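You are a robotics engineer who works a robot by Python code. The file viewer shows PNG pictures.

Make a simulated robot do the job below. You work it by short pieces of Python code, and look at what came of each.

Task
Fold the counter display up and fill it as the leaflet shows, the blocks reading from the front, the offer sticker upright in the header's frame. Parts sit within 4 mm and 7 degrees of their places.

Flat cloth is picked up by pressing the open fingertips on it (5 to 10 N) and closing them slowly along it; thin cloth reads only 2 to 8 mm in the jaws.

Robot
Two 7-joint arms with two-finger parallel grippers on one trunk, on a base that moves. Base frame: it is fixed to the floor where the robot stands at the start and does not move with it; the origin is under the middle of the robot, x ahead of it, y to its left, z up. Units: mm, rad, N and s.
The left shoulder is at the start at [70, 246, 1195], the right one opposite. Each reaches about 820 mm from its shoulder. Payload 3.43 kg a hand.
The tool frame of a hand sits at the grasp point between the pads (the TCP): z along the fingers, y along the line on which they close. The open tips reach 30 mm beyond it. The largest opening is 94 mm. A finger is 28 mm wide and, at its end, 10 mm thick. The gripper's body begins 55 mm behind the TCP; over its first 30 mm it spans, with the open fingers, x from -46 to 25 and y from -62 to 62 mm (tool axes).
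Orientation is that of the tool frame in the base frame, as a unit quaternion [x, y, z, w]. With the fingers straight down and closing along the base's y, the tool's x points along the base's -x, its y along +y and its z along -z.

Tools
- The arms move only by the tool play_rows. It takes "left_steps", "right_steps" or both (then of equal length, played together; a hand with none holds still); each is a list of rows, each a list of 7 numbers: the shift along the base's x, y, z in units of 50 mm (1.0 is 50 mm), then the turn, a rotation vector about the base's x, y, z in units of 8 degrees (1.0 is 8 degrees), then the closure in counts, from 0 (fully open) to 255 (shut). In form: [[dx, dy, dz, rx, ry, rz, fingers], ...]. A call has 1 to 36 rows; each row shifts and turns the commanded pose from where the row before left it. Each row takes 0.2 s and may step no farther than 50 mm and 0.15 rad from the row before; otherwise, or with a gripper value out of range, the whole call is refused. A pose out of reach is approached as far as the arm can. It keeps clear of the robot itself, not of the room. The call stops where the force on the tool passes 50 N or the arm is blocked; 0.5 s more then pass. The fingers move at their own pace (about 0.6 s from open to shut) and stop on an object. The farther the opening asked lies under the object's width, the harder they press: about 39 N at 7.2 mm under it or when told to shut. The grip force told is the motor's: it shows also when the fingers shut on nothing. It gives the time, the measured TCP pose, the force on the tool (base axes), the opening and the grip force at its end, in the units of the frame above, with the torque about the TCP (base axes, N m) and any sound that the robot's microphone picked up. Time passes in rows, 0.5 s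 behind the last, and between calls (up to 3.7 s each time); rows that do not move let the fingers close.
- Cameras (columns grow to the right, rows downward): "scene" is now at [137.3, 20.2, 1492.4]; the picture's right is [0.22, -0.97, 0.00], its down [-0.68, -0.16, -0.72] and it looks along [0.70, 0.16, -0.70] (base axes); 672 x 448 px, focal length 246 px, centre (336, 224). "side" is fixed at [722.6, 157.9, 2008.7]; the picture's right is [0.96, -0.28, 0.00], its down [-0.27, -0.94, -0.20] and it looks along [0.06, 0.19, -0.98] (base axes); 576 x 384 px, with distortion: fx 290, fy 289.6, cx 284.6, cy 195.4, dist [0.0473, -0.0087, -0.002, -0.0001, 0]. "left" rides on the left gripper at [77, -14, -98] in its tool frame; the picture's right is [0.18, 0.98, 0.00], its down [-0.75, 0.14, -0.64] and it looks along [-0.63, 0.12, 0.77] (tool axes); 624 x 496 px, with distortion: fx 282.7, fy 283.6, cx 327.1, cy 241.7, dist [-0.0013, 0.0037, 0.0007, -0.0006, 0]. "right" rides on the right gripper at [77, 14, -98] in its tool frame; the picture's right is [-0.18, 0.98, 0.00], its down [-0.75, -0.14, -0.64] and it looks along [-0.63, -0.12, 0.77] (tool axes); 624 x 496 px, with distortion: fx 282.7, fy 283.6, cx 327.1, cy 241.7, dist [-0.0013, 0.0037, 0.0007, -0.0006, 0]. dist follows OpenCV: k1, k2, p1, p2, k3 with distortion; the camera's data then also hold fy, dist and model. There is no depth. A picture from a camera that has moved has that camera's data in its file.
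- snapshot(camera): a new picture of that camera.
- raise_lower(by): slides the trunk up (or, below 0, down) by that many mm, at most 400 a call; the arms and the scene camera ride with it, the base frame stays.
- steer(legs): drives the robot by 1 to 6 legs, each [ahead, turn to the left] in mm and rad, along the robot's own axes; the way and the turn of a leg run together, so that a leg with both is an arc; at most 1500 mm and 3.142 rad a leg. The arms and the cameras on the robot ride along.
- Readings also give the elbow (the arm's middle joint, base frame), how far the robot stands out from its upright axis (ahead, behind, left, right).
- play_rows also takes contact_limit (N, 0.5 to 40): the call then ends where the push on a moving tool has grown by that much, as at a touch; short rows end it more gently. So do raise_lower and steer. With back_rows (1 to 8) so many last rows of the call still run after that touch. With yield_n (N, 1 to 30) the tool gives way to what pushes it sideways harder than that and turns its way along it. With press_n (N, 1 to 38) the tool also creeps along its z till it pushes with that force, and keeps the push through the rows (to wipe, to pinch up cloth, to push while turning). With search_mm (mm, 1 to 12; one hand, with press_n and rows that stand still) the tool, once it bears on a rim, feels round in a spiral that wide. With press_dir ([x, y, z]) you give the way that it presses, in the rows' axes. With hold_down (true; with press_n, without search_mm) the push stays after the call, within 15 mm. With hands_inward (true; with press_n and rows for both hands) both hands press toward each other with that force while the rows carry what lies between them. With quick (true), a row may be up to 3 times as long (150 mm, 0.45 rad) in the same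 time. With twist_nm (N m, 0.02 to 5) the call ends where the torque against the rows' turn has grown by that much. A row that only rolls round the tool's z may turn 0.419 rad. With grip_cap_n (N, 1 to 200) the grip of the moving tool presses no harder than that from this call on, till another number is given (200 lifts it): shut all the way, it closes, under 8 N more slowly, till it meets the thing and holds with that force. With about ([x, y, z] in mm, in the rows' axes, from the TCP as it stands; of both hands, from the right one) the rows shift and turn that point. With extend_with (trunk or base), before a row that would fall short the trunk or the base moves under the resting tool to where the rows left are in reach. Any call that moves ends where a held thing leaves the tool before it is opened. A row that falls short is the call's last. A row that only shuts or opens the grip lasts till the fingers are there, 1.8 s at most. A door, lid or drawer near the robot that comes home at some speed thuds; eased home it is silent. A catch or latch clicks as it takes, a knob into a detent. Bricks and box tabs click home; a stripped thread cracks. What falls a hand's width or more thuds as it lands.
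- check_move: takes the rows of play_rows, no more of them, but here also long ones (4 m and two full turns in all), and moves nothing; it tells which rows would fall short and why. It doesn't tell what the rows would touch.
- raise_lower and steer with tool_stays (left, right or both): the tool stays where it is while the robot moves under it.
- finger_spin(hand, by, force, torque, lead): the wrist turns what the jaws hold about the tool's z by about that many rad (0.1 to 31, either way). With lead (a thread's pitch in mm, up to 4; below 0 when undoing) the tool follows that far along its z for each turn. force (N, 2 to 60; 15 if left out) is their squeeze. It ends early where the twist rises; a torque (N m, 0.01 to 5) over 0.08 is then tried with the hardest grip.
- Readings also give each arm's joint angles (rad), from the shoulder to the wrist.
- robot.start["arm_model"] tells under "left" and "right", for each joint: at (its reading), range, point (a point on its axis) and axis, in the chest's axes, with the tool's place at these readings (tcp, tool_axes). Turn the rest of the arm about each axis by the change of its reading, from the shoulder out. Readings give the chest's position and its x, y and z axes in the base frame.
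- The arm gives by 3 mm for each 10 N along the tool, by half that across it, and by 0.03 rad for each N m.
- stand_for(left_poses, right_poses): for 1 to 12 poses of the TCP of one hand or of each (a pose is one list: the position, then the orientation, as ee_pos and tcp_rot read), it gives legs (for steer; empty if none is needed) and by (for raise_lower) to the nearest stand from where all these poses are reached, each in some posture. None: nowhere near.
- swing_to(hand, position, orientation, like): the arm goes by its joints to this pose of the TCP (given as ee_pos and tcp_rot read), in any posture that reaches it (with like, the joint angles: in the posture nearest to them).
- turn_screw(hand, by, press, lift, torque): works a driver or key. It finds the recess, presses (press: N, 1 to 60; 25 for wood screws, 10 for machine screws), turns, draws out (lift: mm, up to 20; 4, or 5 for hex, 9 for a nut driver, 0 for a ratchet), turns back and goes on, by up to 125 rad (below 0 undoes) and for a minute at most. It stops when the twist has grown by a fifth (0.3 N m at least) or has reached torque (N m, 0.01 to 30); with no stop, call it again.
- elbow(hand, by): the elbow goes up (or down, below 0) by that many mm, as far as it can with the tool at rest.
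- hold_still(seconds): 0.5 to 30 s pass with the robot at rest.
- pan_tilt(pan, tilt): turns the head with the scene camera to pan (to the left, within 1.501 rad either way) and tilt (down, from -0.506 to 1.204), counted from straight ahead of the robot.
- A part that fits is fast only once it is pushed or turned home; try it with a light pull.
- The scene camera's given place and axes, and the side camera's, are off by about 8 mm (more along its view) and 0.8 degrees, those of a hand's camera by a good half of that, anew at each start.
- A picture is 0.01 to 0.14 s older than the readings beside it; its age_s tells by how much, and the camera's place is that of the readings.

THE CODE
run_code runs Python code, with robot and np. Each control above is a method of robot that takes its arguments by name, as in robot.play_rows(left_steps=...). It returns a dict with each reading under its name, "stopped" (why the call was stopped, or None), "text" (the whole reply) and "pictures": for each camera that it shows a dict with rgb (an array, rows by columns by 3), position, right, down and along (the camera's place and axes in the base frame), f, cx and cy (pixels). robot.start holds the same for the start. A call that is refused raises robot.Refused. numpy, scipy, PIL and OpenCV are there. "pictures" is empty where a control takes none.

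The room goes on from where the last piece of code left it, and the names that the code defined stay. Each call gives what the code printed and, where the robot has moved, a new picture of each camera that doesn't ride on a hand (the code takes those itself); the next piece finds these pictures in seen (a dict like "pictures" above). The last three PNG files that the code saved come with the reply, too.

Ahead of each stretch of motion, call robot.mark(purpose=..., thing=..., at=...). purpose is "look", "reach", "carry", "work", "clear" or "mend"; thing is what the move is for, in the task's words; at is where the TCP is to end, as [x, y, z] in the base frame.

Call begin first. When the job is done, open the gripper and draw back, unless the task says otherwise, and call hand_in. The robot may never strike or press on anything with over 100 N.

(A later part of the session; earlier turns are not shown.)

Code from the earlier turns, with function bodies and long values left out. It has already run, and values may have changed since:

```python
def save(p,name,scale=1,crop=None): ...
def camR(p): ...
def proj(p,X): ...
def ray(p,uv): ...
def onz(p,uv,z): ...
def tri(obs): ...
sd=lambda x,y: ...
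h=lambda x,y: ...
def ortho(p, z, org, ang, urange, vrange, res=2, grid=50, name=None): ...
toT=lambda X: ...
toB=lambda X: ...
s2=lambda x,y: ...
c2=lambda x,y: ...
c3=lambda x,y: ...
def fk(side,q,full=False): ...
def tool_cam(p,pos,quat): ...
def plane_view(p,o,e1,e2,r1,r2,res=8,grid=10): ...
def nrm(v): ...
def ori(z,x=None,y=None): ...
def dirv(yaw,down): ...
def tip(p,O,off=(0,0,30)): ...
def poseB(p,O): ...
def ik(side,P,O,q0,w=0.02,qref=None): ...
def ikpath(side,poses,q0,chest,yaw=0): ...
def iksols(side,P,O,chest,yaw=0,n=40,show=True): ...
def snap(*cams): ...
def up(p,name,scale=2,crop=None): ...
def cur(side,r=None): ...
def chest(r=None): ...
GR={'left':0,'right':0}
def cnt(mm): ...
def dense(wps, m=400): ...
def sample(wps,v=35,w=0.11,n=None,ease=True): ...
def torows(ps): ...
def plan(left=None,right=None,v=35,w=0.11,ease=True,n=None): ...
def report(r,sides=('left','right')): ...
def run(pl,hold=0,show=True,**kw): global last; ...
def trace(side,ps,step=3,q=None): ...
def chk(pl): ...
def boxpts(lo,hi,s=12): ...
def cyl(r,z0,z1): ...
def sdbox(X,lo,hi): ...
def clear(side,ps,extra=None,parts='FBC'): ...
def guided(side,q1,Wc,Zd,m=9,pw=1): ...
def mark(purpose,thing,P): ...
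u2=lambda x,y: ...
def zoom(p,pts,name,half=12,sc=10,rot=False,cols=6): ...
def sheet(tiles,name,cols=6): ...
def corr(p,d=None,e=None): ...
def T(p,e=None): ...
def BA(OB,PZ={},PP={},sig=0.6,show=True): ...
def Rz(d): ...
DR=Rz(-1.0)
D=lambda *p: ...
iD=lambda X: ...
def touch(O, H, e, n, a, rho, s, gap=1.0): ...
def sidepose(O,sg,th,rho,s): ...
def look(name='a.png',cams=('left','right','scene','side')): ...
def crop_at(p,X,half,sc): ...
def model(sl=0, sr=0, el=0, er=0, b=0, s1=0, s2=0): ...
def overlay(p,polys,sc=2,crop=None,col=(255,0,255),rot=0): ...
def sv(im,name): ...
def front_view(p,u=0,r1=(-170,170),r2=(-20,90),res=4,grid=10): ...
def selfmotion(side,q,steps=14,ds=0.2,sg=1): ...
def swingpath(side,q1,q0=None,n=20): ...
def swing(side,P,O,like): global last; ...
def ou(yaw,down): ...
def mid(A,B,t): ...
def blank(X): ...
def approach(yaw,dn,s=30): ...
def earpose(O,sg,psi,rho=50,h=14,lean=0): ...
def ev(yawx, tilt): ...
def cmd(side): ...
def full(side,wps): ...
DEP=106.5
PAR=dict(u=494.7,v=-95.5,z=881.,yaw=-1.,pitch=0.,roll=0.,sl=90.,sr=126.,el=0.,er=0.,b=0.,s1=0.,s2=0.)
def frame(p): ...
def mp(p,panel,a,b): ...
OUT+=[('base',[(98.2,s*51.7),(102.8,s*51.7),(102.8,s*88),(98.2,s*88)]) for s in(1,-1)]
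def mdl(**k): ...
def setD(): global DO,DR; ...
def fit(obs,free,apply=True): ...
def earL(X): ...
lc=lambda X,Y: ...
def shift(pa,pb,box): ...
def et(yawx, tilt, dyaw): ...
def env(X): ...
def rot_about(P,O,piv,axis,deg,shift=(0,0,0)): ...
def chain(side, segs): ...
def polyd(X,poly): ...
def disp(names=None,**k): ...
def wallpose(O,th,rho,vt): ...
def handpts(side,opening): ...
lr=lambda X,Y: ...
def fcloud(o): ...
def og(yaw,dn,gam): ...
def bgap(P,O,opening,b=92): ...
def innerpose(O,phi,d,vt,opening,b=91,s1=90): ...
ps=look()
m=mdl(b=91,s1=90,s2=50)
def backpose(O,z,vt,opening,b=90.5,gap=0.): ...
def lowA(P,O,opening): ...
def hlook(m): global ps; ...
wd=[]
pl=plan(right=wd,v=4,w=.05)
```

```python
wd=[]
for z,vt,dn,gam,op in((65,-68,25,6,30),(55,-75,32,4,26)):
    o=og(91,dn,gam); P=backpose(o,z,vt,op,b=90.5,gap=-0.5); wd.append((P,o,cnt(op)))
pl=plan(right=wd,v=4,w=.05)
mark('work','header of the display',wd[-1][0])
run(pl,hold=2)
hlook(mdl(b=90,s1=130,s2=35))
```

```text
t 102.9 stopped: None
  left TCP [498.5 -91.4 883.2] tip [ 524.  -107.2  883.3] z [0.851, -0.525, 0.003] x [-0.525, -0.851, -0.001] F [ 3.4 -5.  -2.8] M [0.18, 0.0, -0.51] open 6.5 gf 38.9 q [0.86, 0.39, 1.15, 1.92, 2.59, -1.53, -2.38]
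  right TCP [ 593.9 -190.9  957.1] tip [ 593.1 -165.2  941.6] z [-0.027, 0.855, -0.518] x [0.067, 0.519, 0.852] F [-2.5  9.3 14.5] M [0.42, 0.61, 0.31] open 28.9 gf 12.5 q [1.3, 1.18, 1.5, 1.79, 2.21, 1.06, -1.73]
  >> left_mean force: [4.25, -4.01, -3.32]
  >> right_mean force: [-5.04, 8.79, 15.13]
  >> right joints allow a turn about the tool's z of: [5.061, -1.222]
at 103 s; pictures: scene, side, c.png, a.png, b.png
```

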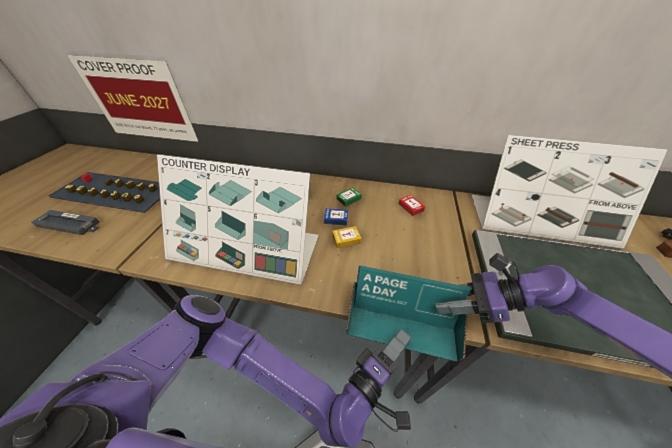

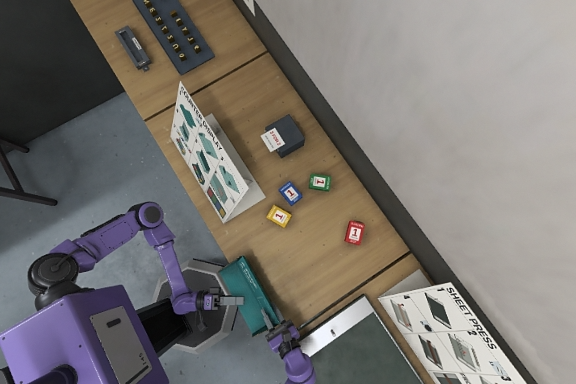

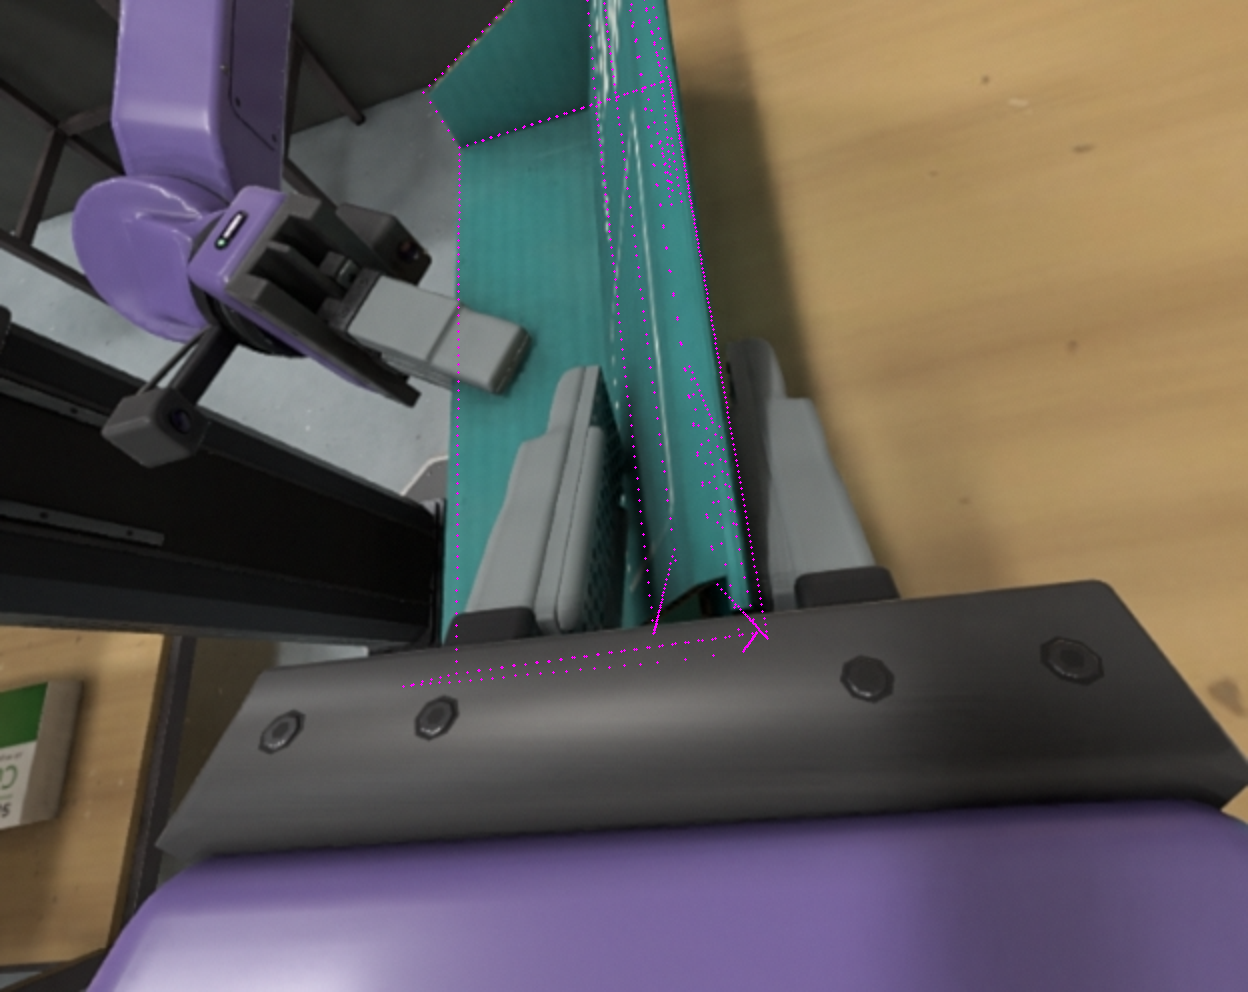

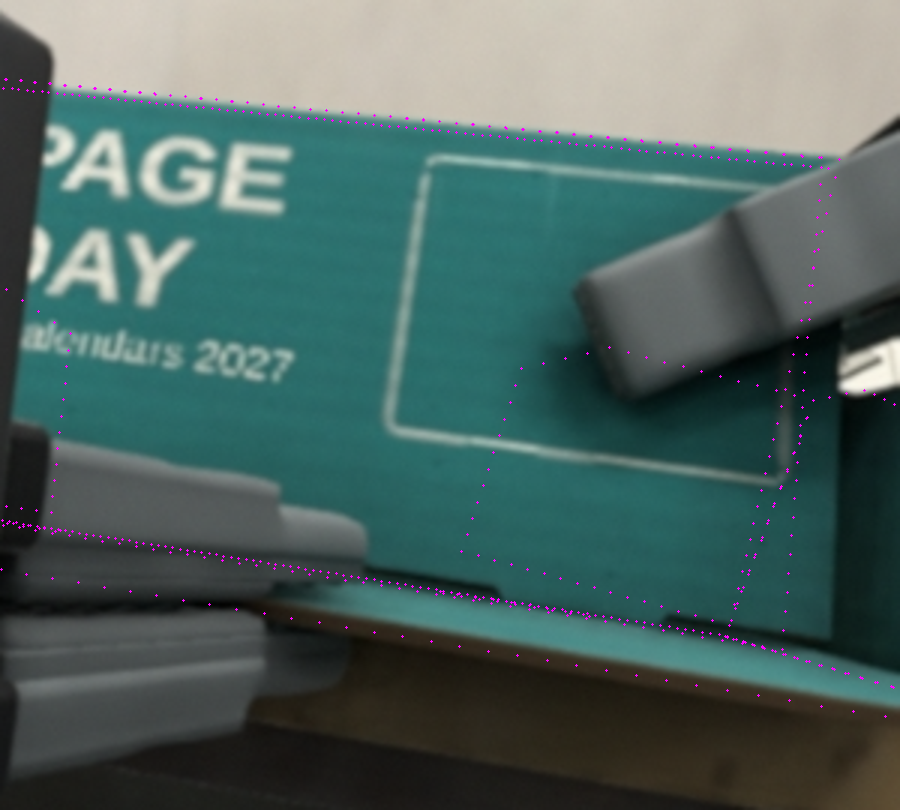

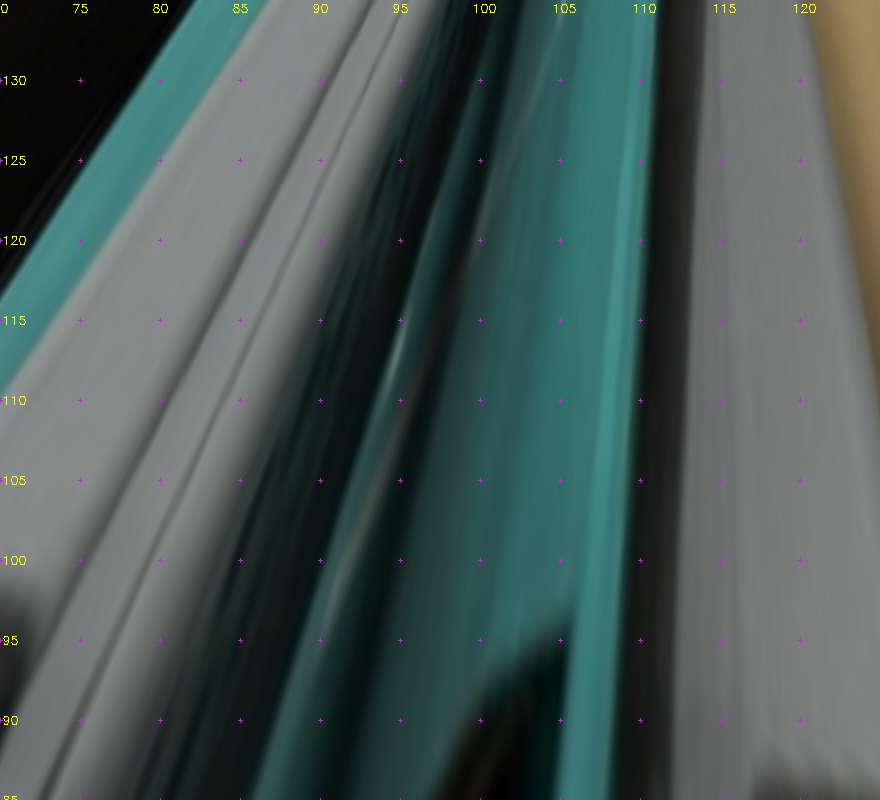

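```python
P,O=cur('right'); print(cmd('right')[0]-P)
g=P+np.array([1.0,0.5,1.5])
mark('work','header of the display',g)
pl={'right':[(cmd('right')[0],O,cnt(26)),(P+[-0.5,0.5,1.0],O,cnt(26)),(P+[0.3,0.5,1.3],O,cnt(22)),(g,O,cnt(18))]}
run(pl,hold=3)
hlook(mdl(b=90,s1=115,s2=55))
```

```text
[ 0.4 -1.5 -2.1]
t 104.2 stopped: None
  left TCP [499.4 -91.2 879.9] tip [ 524.9 -106.9  880. ] z [0.852, -0.524, 0.002] x [-0.524, -0.852, -0.002] F [ 1.4 -1.8 -5.3] M [0.14, -0.13, -0.57] open 6.5 gf 39.4 q [0.85, 0.39, 1.15, 1.92, 2.58, -1.54, -2.37]
  right TCP [ 596.1 -192.6  957.6] tip [ 594.9 -167.   941.9] z [-0.04, 0.852, -0.522] x [0.078, 0.523, 0.849] F [-2.2  1.9  7.8] M [0.43, 0.93, 0.42] open 26.3 gf 36.8 q [1.3, 1.18, 1.5, 1.79, 2.2, 1.08, -1.71]
  >> left_mean force: [2.64, -2.27, -5.27]
  >> right_mean force: [-2.51, 1.83, 8.13]
  >> right joints allow a turn about the tool's z of: [5.061, -1.396]
at 104 s; pictures: scene, side, c.png, a.png, b.png
```

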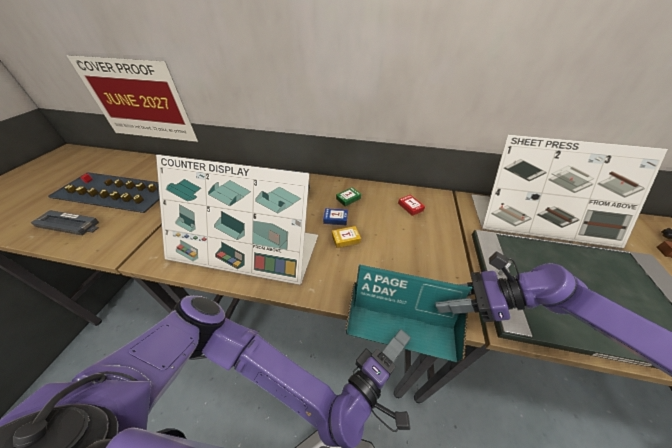

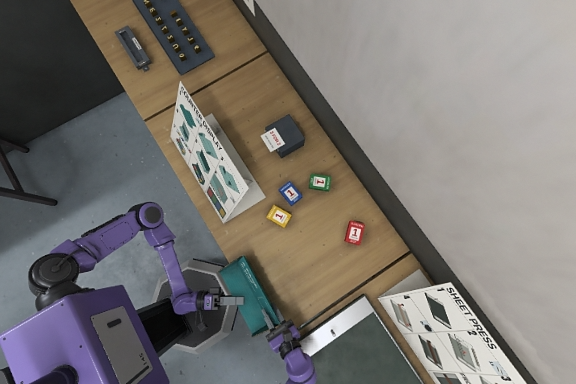

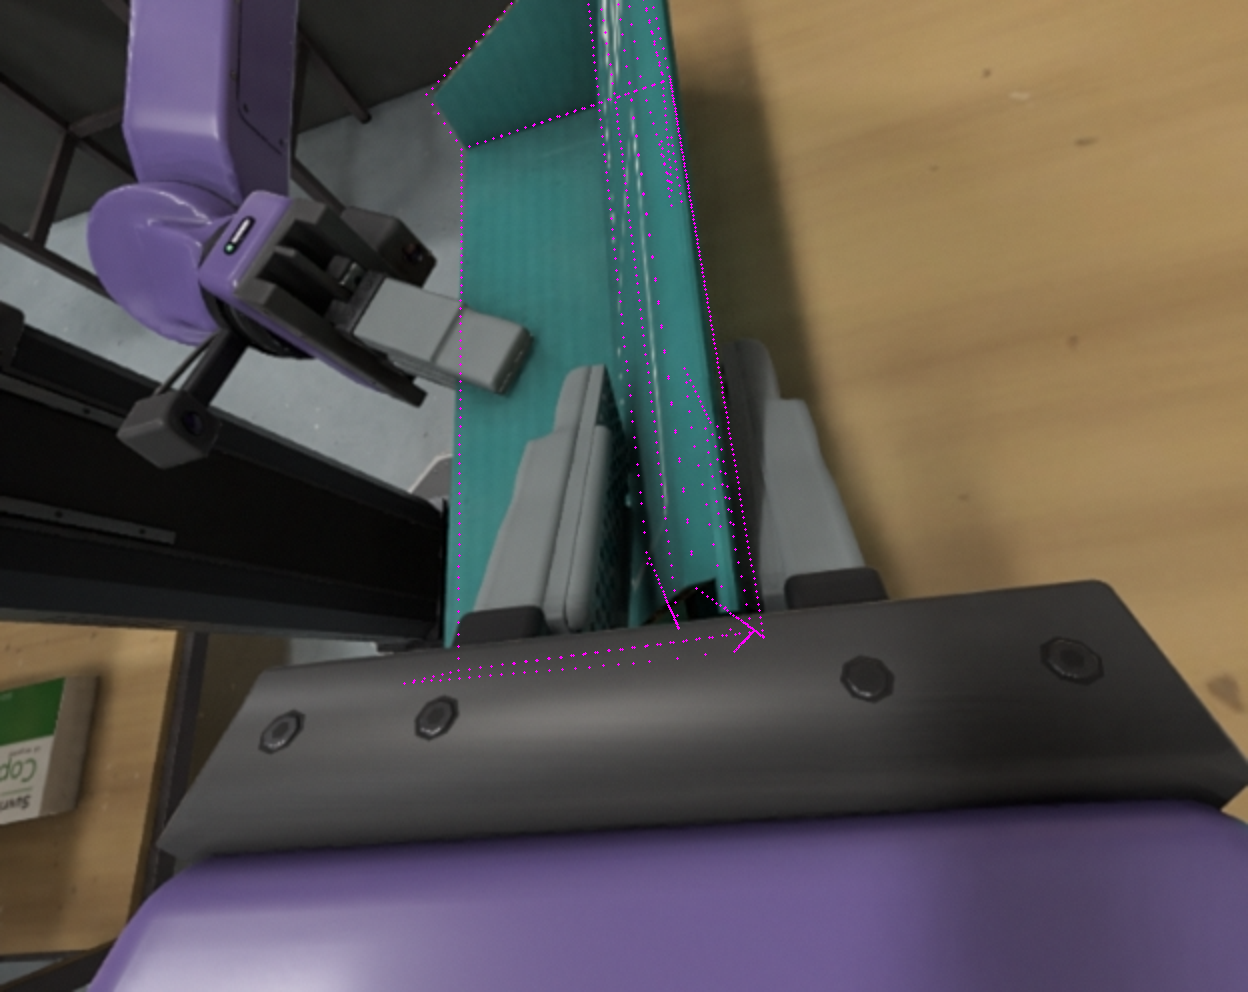

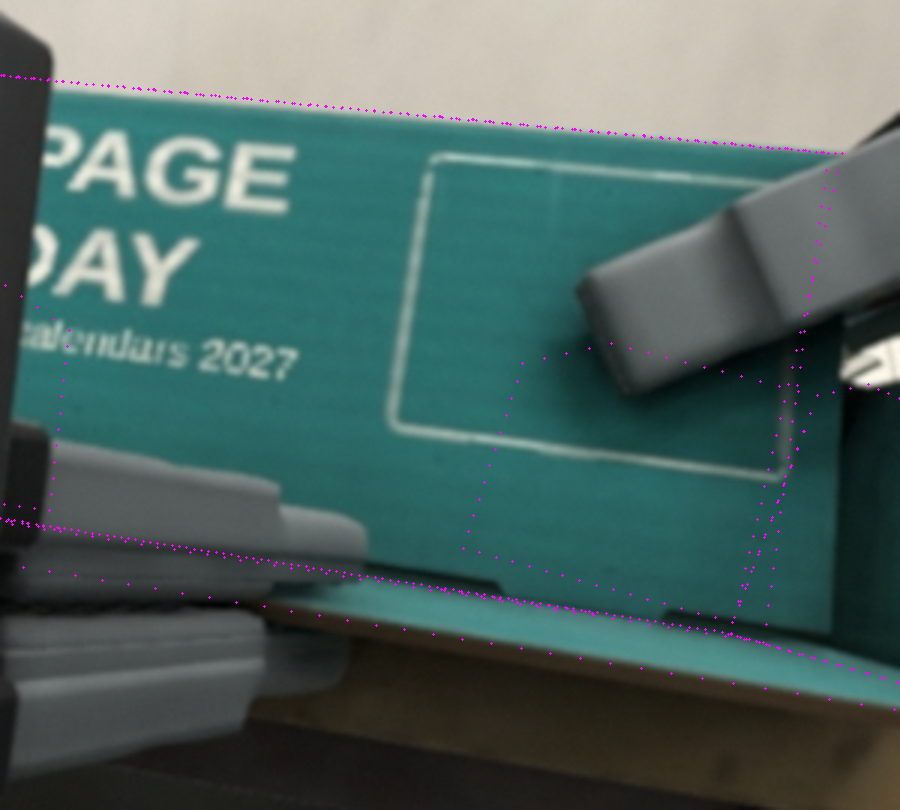

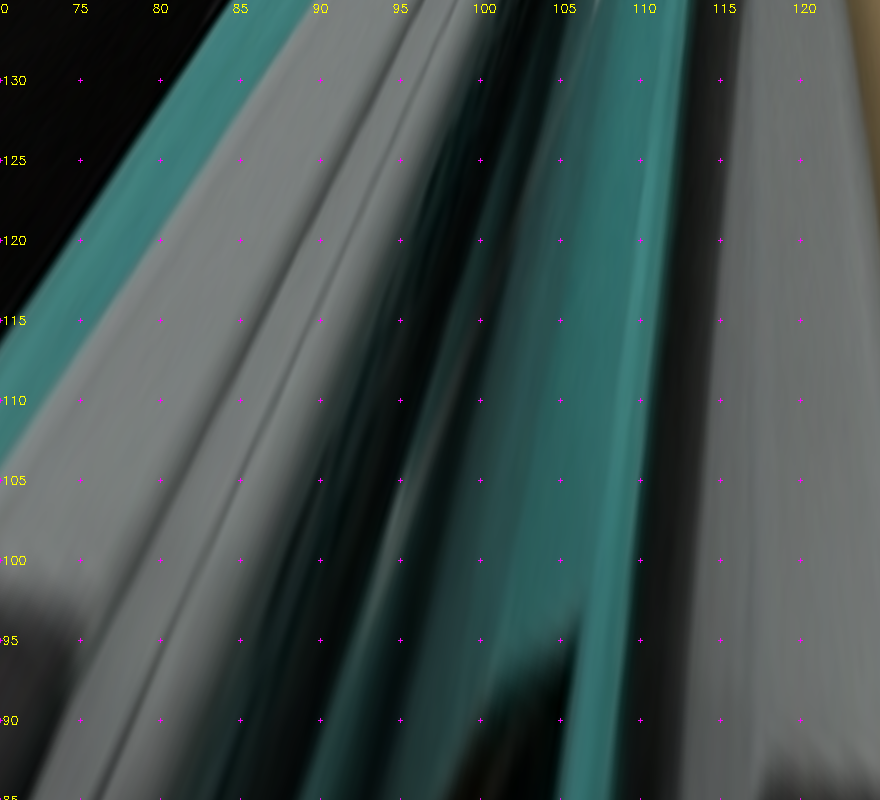

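```python
def rollrows(side,piv,axis,deg,shift,n,grip):
    P,O=cmd(side); out=[(P,O,GR[side])]
    for t in np.linspace(0,1,n+1)[1:]:
        p_,o_=rot_about(P,O,piv,axis,deg*t,np.array(shift,float)*t); out.append((p_,o_,grip))
    return {side:out}
pl=rollrows('right',D(107.5,-90,58),DR[:,1],6,(1.0,0,1.0),4,cnt(12))
mark('work','header of the display',pl['right'][-1][0])
run(pl,hold=2)
hlook(mdl(b=90,s1=115,s2=55))
```

```text
t 105.5 stopped: None
  left TCP [498.2 -92.1 881.8] tip [ 523.8 -107.8  881.9] z [0.852, -0.524, 0.002] x [-0.524, -0.852, -0.002] F [ 0.3 -0.6 -4.2] M [0.22, -0.14, -0.52] open 6.5 gf 39.0 q [0.85, 0.4, 1.15, 1.92, 2.58, -1.54, -2.37]
  right TCP [ 599.  -193.8  958.5] tip [ 596.5 -168.4  942.8] z [-0.082, 0.849, -0.523] x [0.153, 0.529, 0.835] F [0.7 0.3 4.1] M [0.24, 0.54, 0.3] open 21.9 gf 36.1 q [1.32, 1.14, 1.48, 1.74, 2.2, 1.15, -1.67]
  >> left_mean force: [-0.01, -1.62, -4.45]
  >> right_mean force: [0.34, 1.19, 2.95]
  >> right joints allow a turn about the tool's z of: [5.061, -1.396]
at 106 s; pictures: scene, side, c.png, a.png, b.png
```

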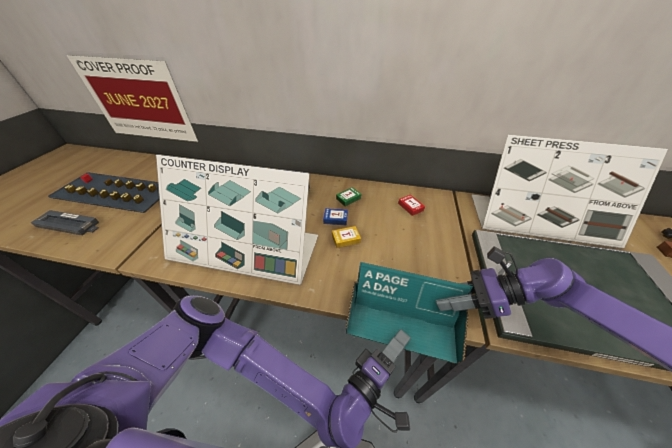

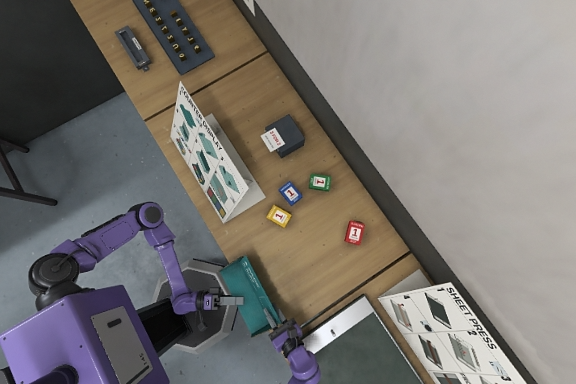

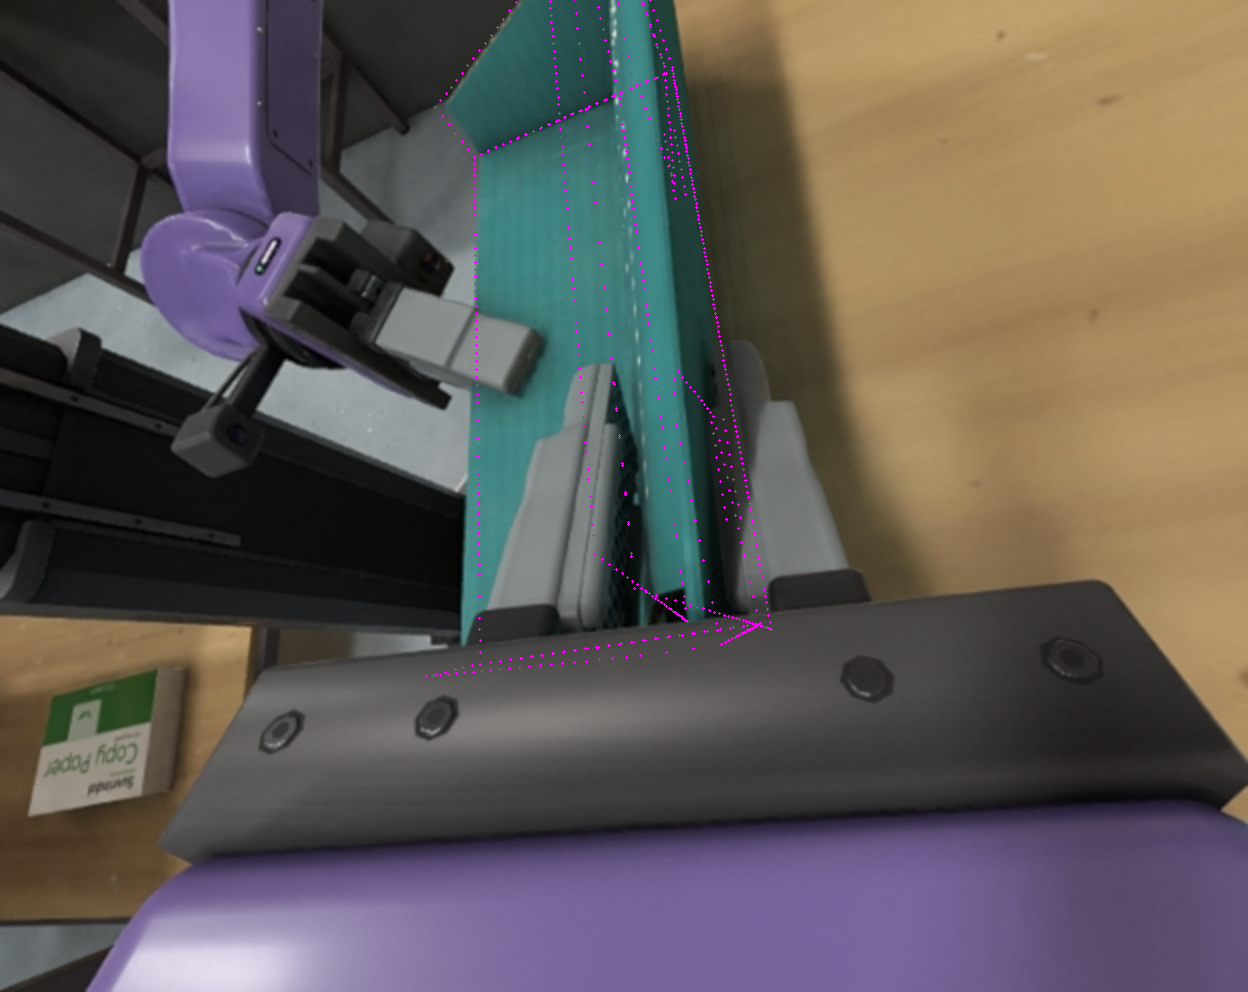

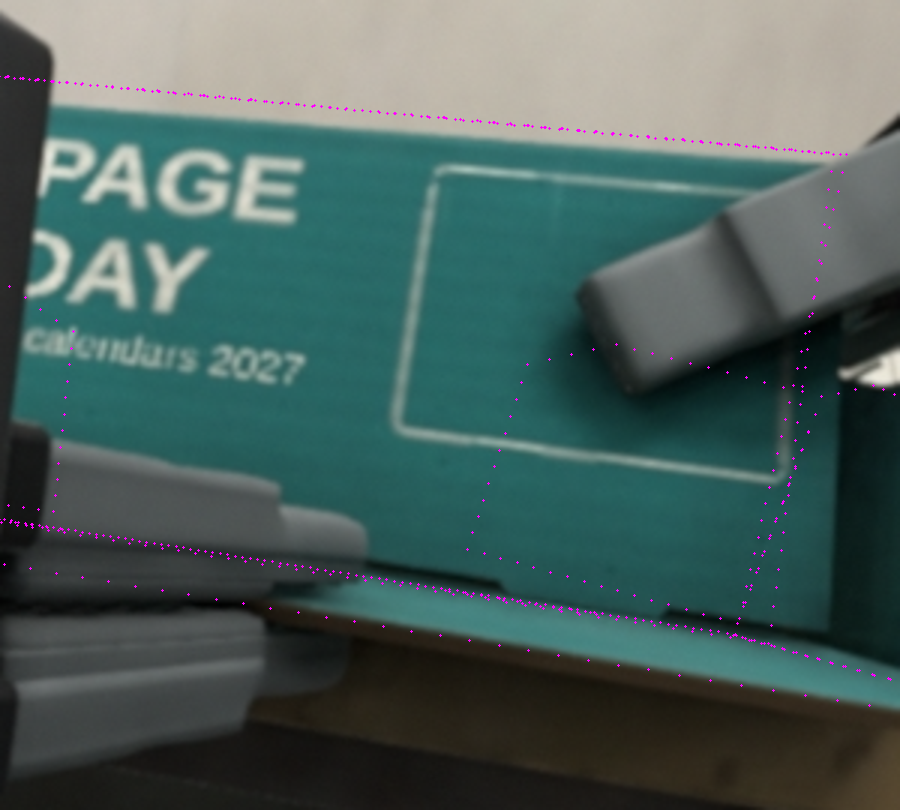

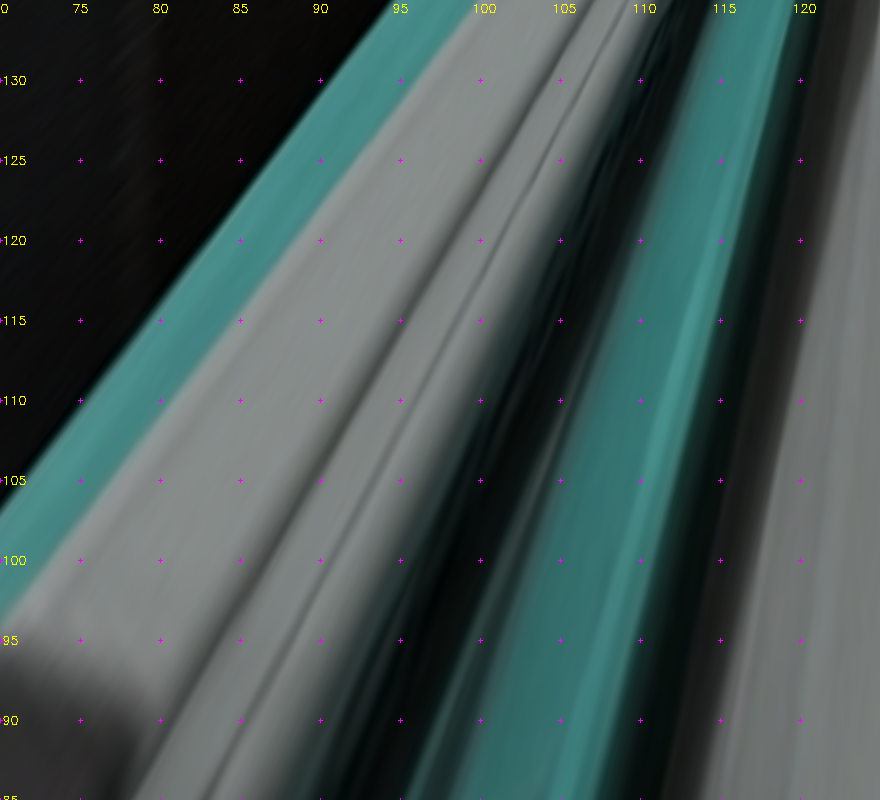

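```python
P,O=cur('right'); piv=P+O@np.array([-12,8.7,8]); print(iD(piv),iD(P+O@np.array([-14,-11,29])))
pl=rollrows('right',piv,DR[:,1],5,(-0.3,0,0.3),4,cnt(8))
mark('work','header of the display',pl['right'][-1][0])
run(pl,hold=2)
hlook(mdl(b=87,s1=115,s2=55))
```

```text
[107.4 -97.5  61.8] [ 86.2 -80.2  52.6]
t 107.3 stopped: None
  left TCP [497.3 -91.6 881. ] tip [ 522.8 -107.4  881.1] z [0.851, -0.526, 0.004] x [-0.526, -0.851, 0.001] F [-2.  -0.4 -1.1] M [0.07, 0.02, -0.53] open 6.5 gf 39.3 q [0.85, 0.4, 1.15, 1.92, 2.58, -1.54, -2.37]
  right TCP [ 600.9 -193.   956.8] tip [ 597.5 -167.7  941.1] z [-0.112, 0.844, -0.525] x [0.21, 0.536, 0.818] F [ 2.8 -0.3 -0.1] M [-0.05, -0.16, 0.15] open 21.4 gf 33.9 q [1.34, 1.12, 1.47, 1.71, 2.19, 1.19, -1.63]
  >> left_mean force: [-1.9, -1.15, -0.64]
  >> right_mean force: [2.07, 1.2, -0.1]
  >> right joints allow a turn about the tool's z of: [4.887, -1.396]
at 107 s; pictures: scene, side, c.png, a.png, b.png
```

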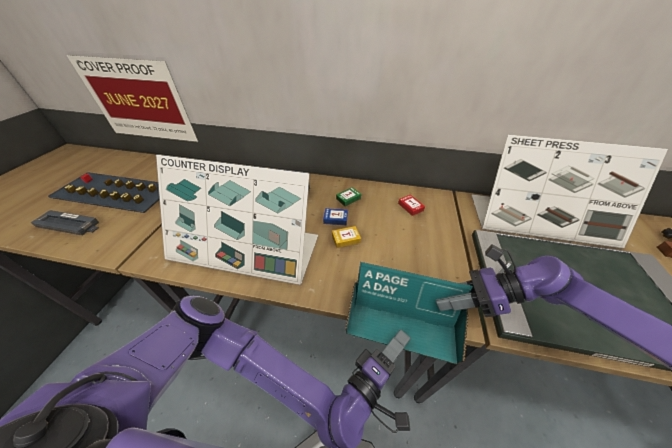

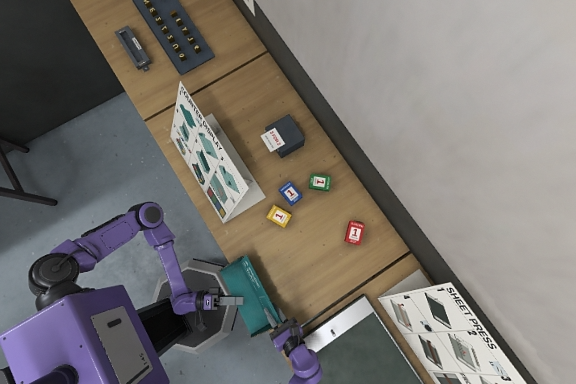

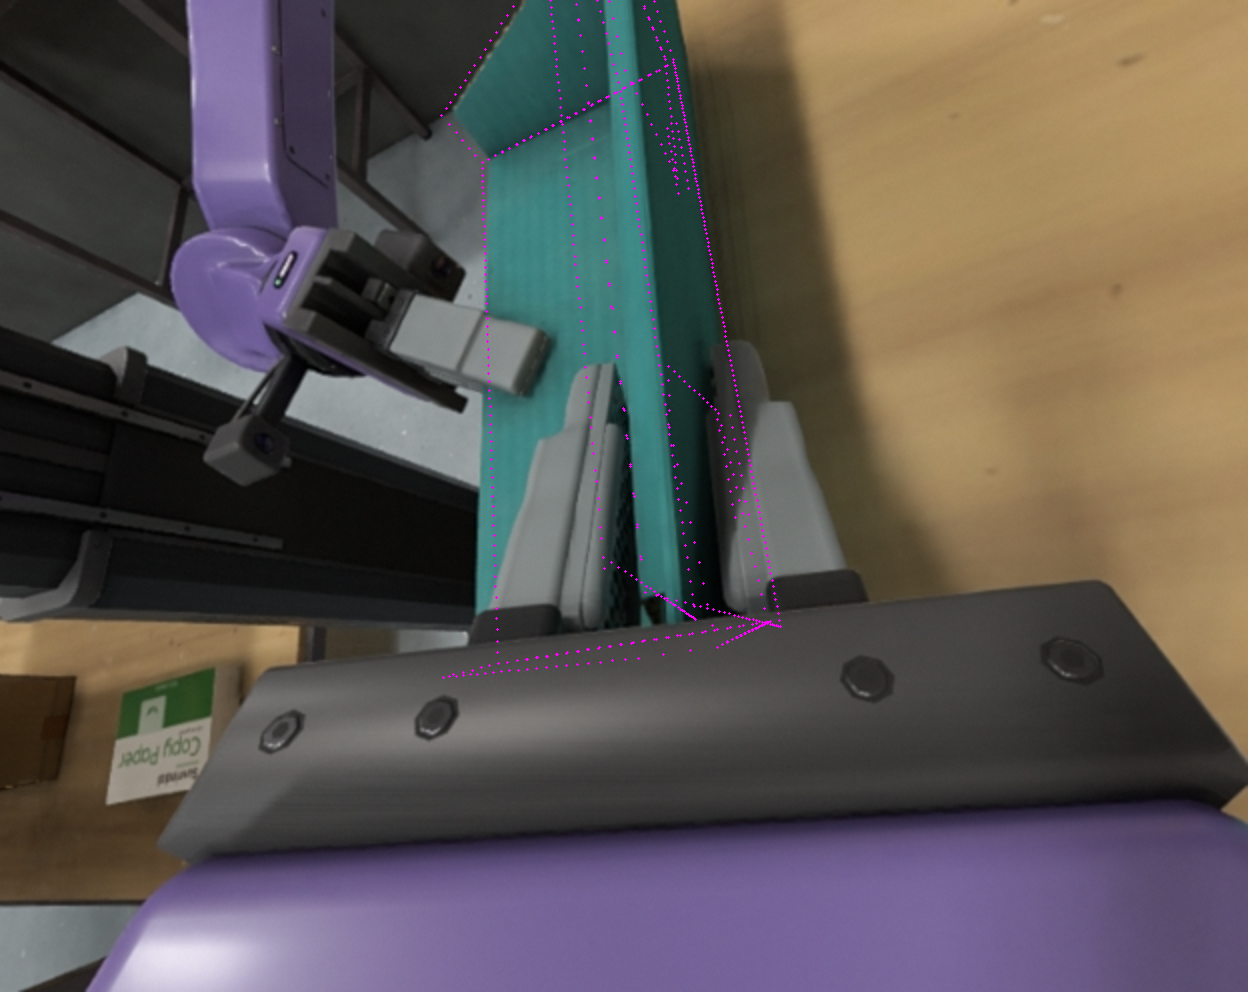

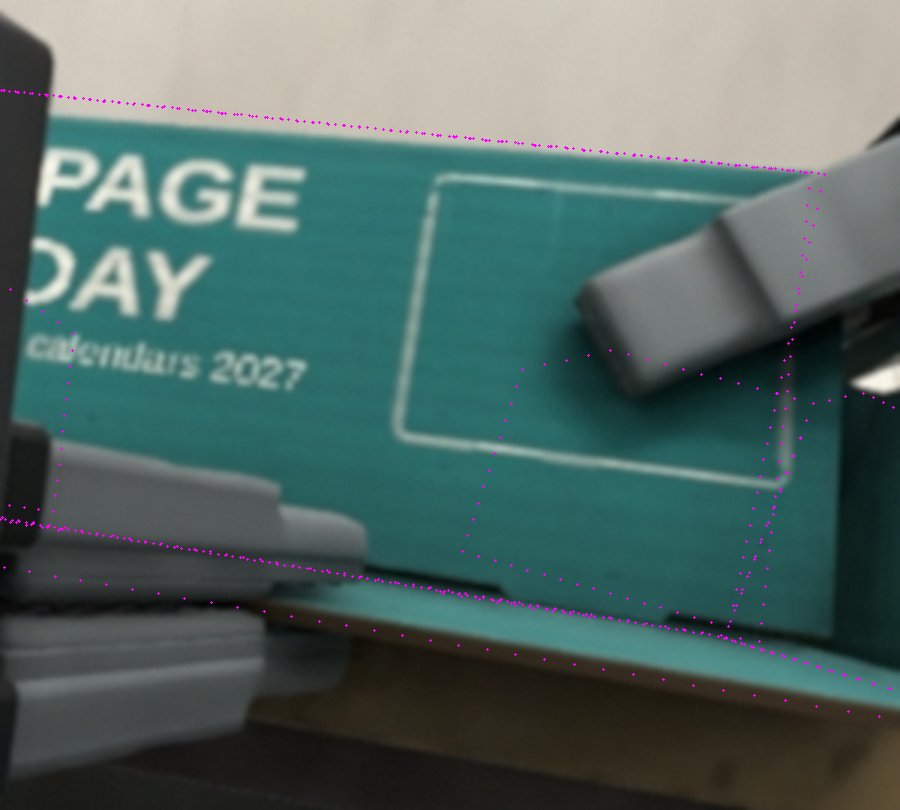

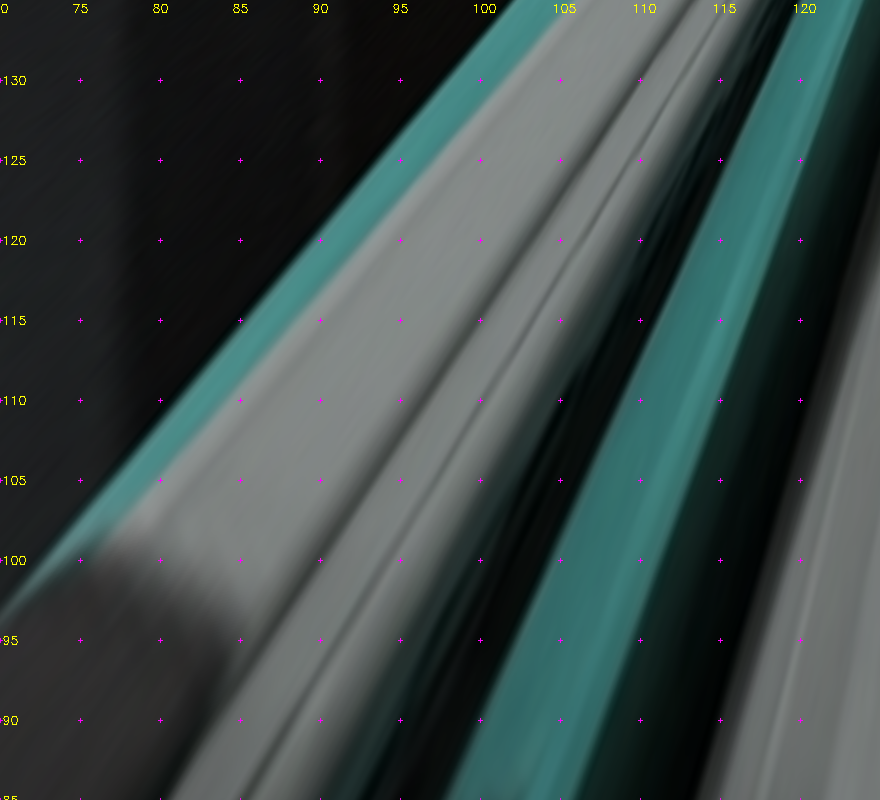

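```python
ps=look()
print(ps.keys())
for k in ps: print(k, ps[k]['rgb'].shape)
print(cur('left'),cur('right'))
import inspect
```

```text
dict_keys(['left', 'right', 'scene', 'side'])
left (496, 624, 3)
right (496, 624, 3)
scene (448, 672, 3)
side (384, 576, 3)
(array([497.3, -91.6, 881. ]), array([[-0.5,  0. ,  0.9],
       [-0.9, -0. , -0.5],
       [ 0. , -1. ,  0. ]])) (array([ 600.9, -193. ,  956.8]), array([[ 0.2,  1. , -0.1],
       [ 0.5, -0. ,  0.8],
       [ 0.8, -0.2, -0.5]]))
at 107 s; pictures: none, as the robot has not moved
```

```python
up(ps['scene'],'a_scene.png',3,crop=(250,150,560,400))
up(ps['left'],'a_left.png',2)
up(ps['right'],'a_right.png',2)
```

```text
at 107 s; pictures: a_scene.png, a_left.png, a_right.png
```

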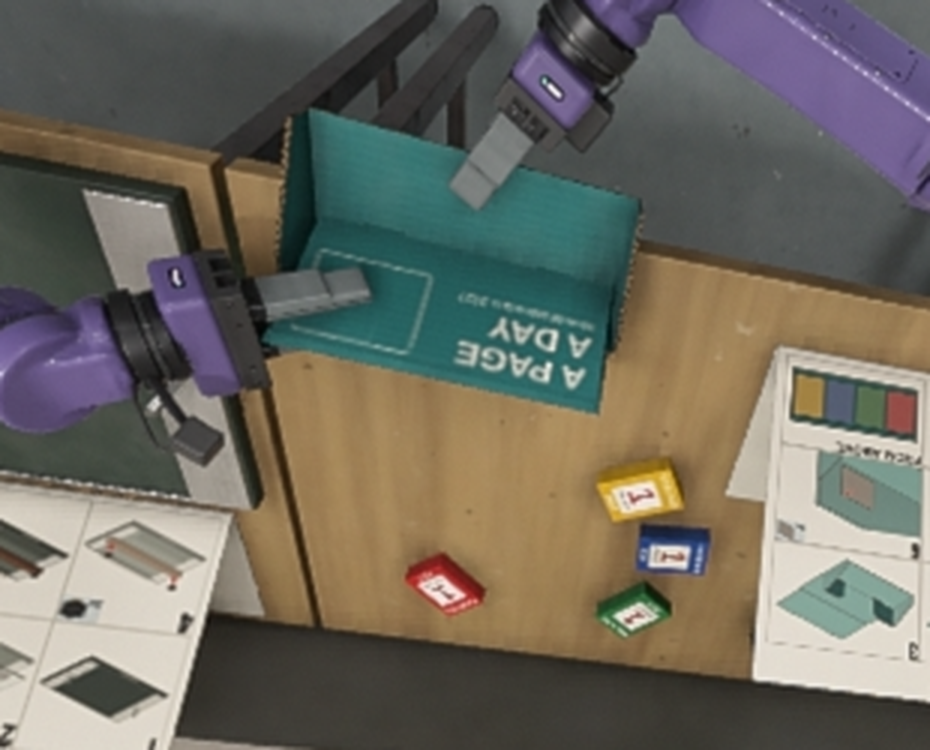

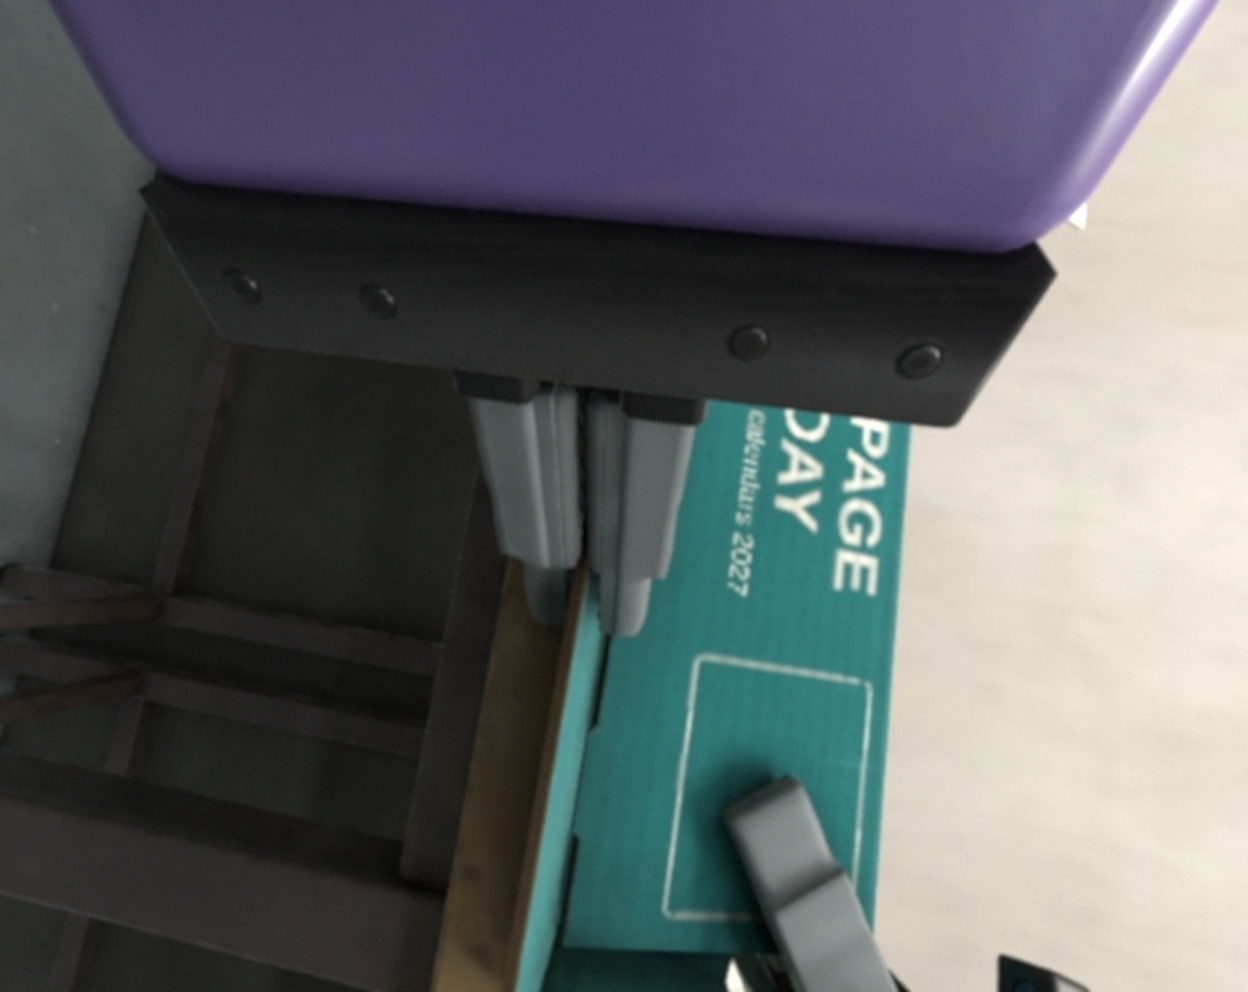

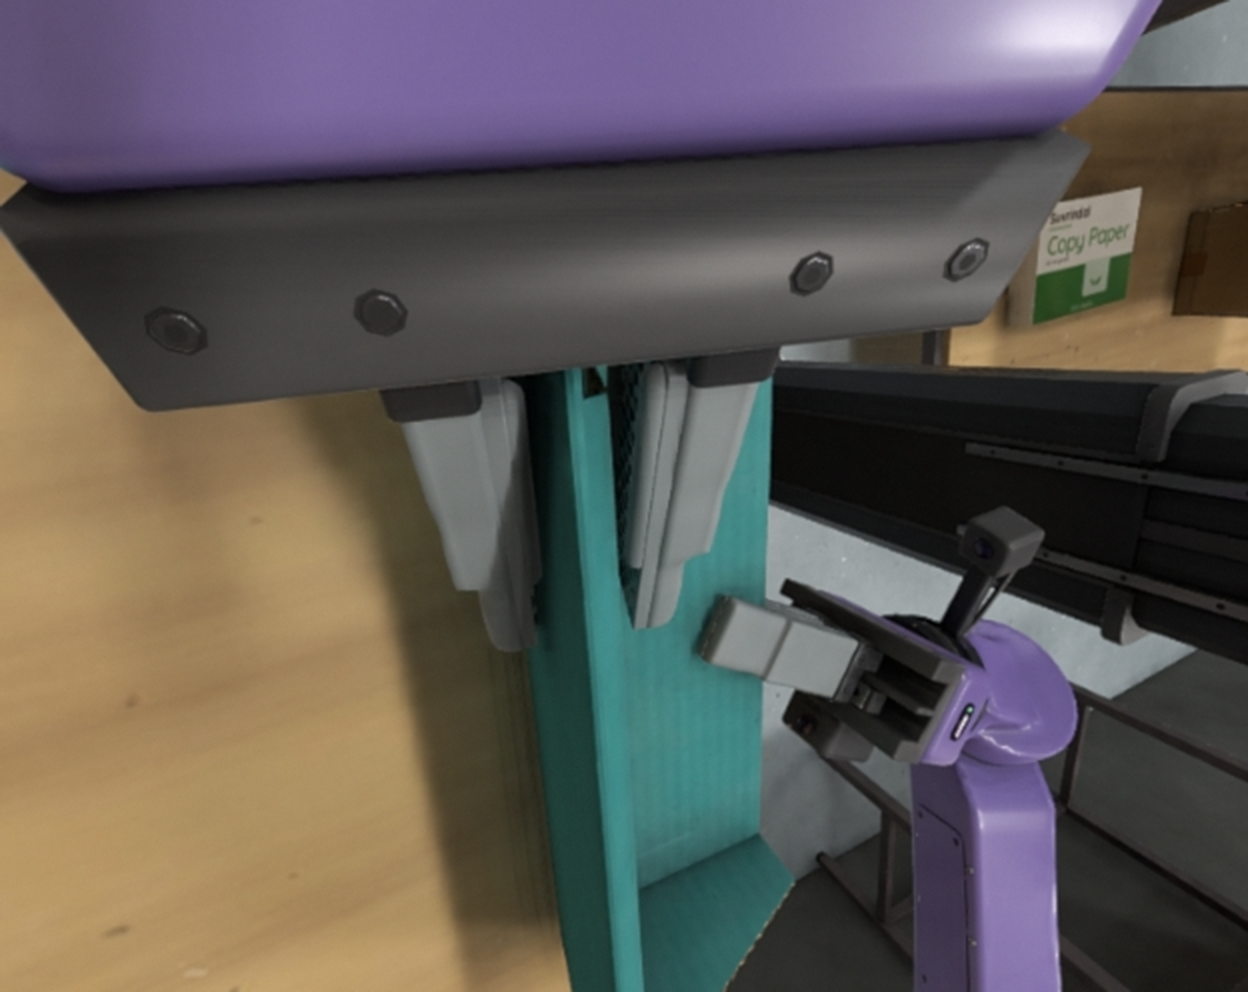

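```python
print(PAR); print([o[0] for o in OUT]); print(OUT)
m=mdl()
sv(overlay(ps['right'],m,2),'c.png'); sv(overlay(ps['left'],m,3,(200,180,480,496)),'a.png'); sv(overlay(ps['side'],m,5,(200,180,380,320)),'b.png')
```

```text
{'u': 496.3, 'v': -97.5, 'z': 881.0, 'yaw': 0.8, 'pitch': 0.0, 'roll': 0.0, 'sl': 88.58, 'sr': 83.02, 'el': 92.93, 'er': 91.72, 'b': 92.0, 's1': 7.0, 's2': 7.0}
['base', 'sl', 'sr', 'el', 'er', 'b', 's1', 's2', 'base', 'base']
[('base', [(0, 123.0), (106.5, 123.0), (106.5, -123.0), (0, -123.0)]), ('sl', [(0, 0), (0, 28.5), (85, 61), (103.5, 61), (103.5, 0)]), ('sr', [(0, 0), (0, 28.5), (85, 61), (103.5, 61), (103.5, 0)]), ('el', [(0, 3), (0, 61), (50, 61), (69, 51), (69, 3)]), ('er', [(0, 3), (0, 61), (50, 61), (69, 51), (69, 3)]), ('b', [(0, 125), (117.5, 125), (117.5, -125), (0, -125)]), ('s1', [(0, 120.5), (7, 120.5), (7, -120.5), (0, -120.5)]), ('s2', [(0, 119), (115.5, 119), (115.5, -119), (0, -119)]), ('base', [(98.2, 51.7), (102.8, 51.7), (102.8, 88), (98.2, 88)]), ('base', [(98.2, -51.7), (102.8, -51.7), (102.8, -88), (98.2, -88)])]
at 107 s; pictures: c.png, a.png, b.png
```

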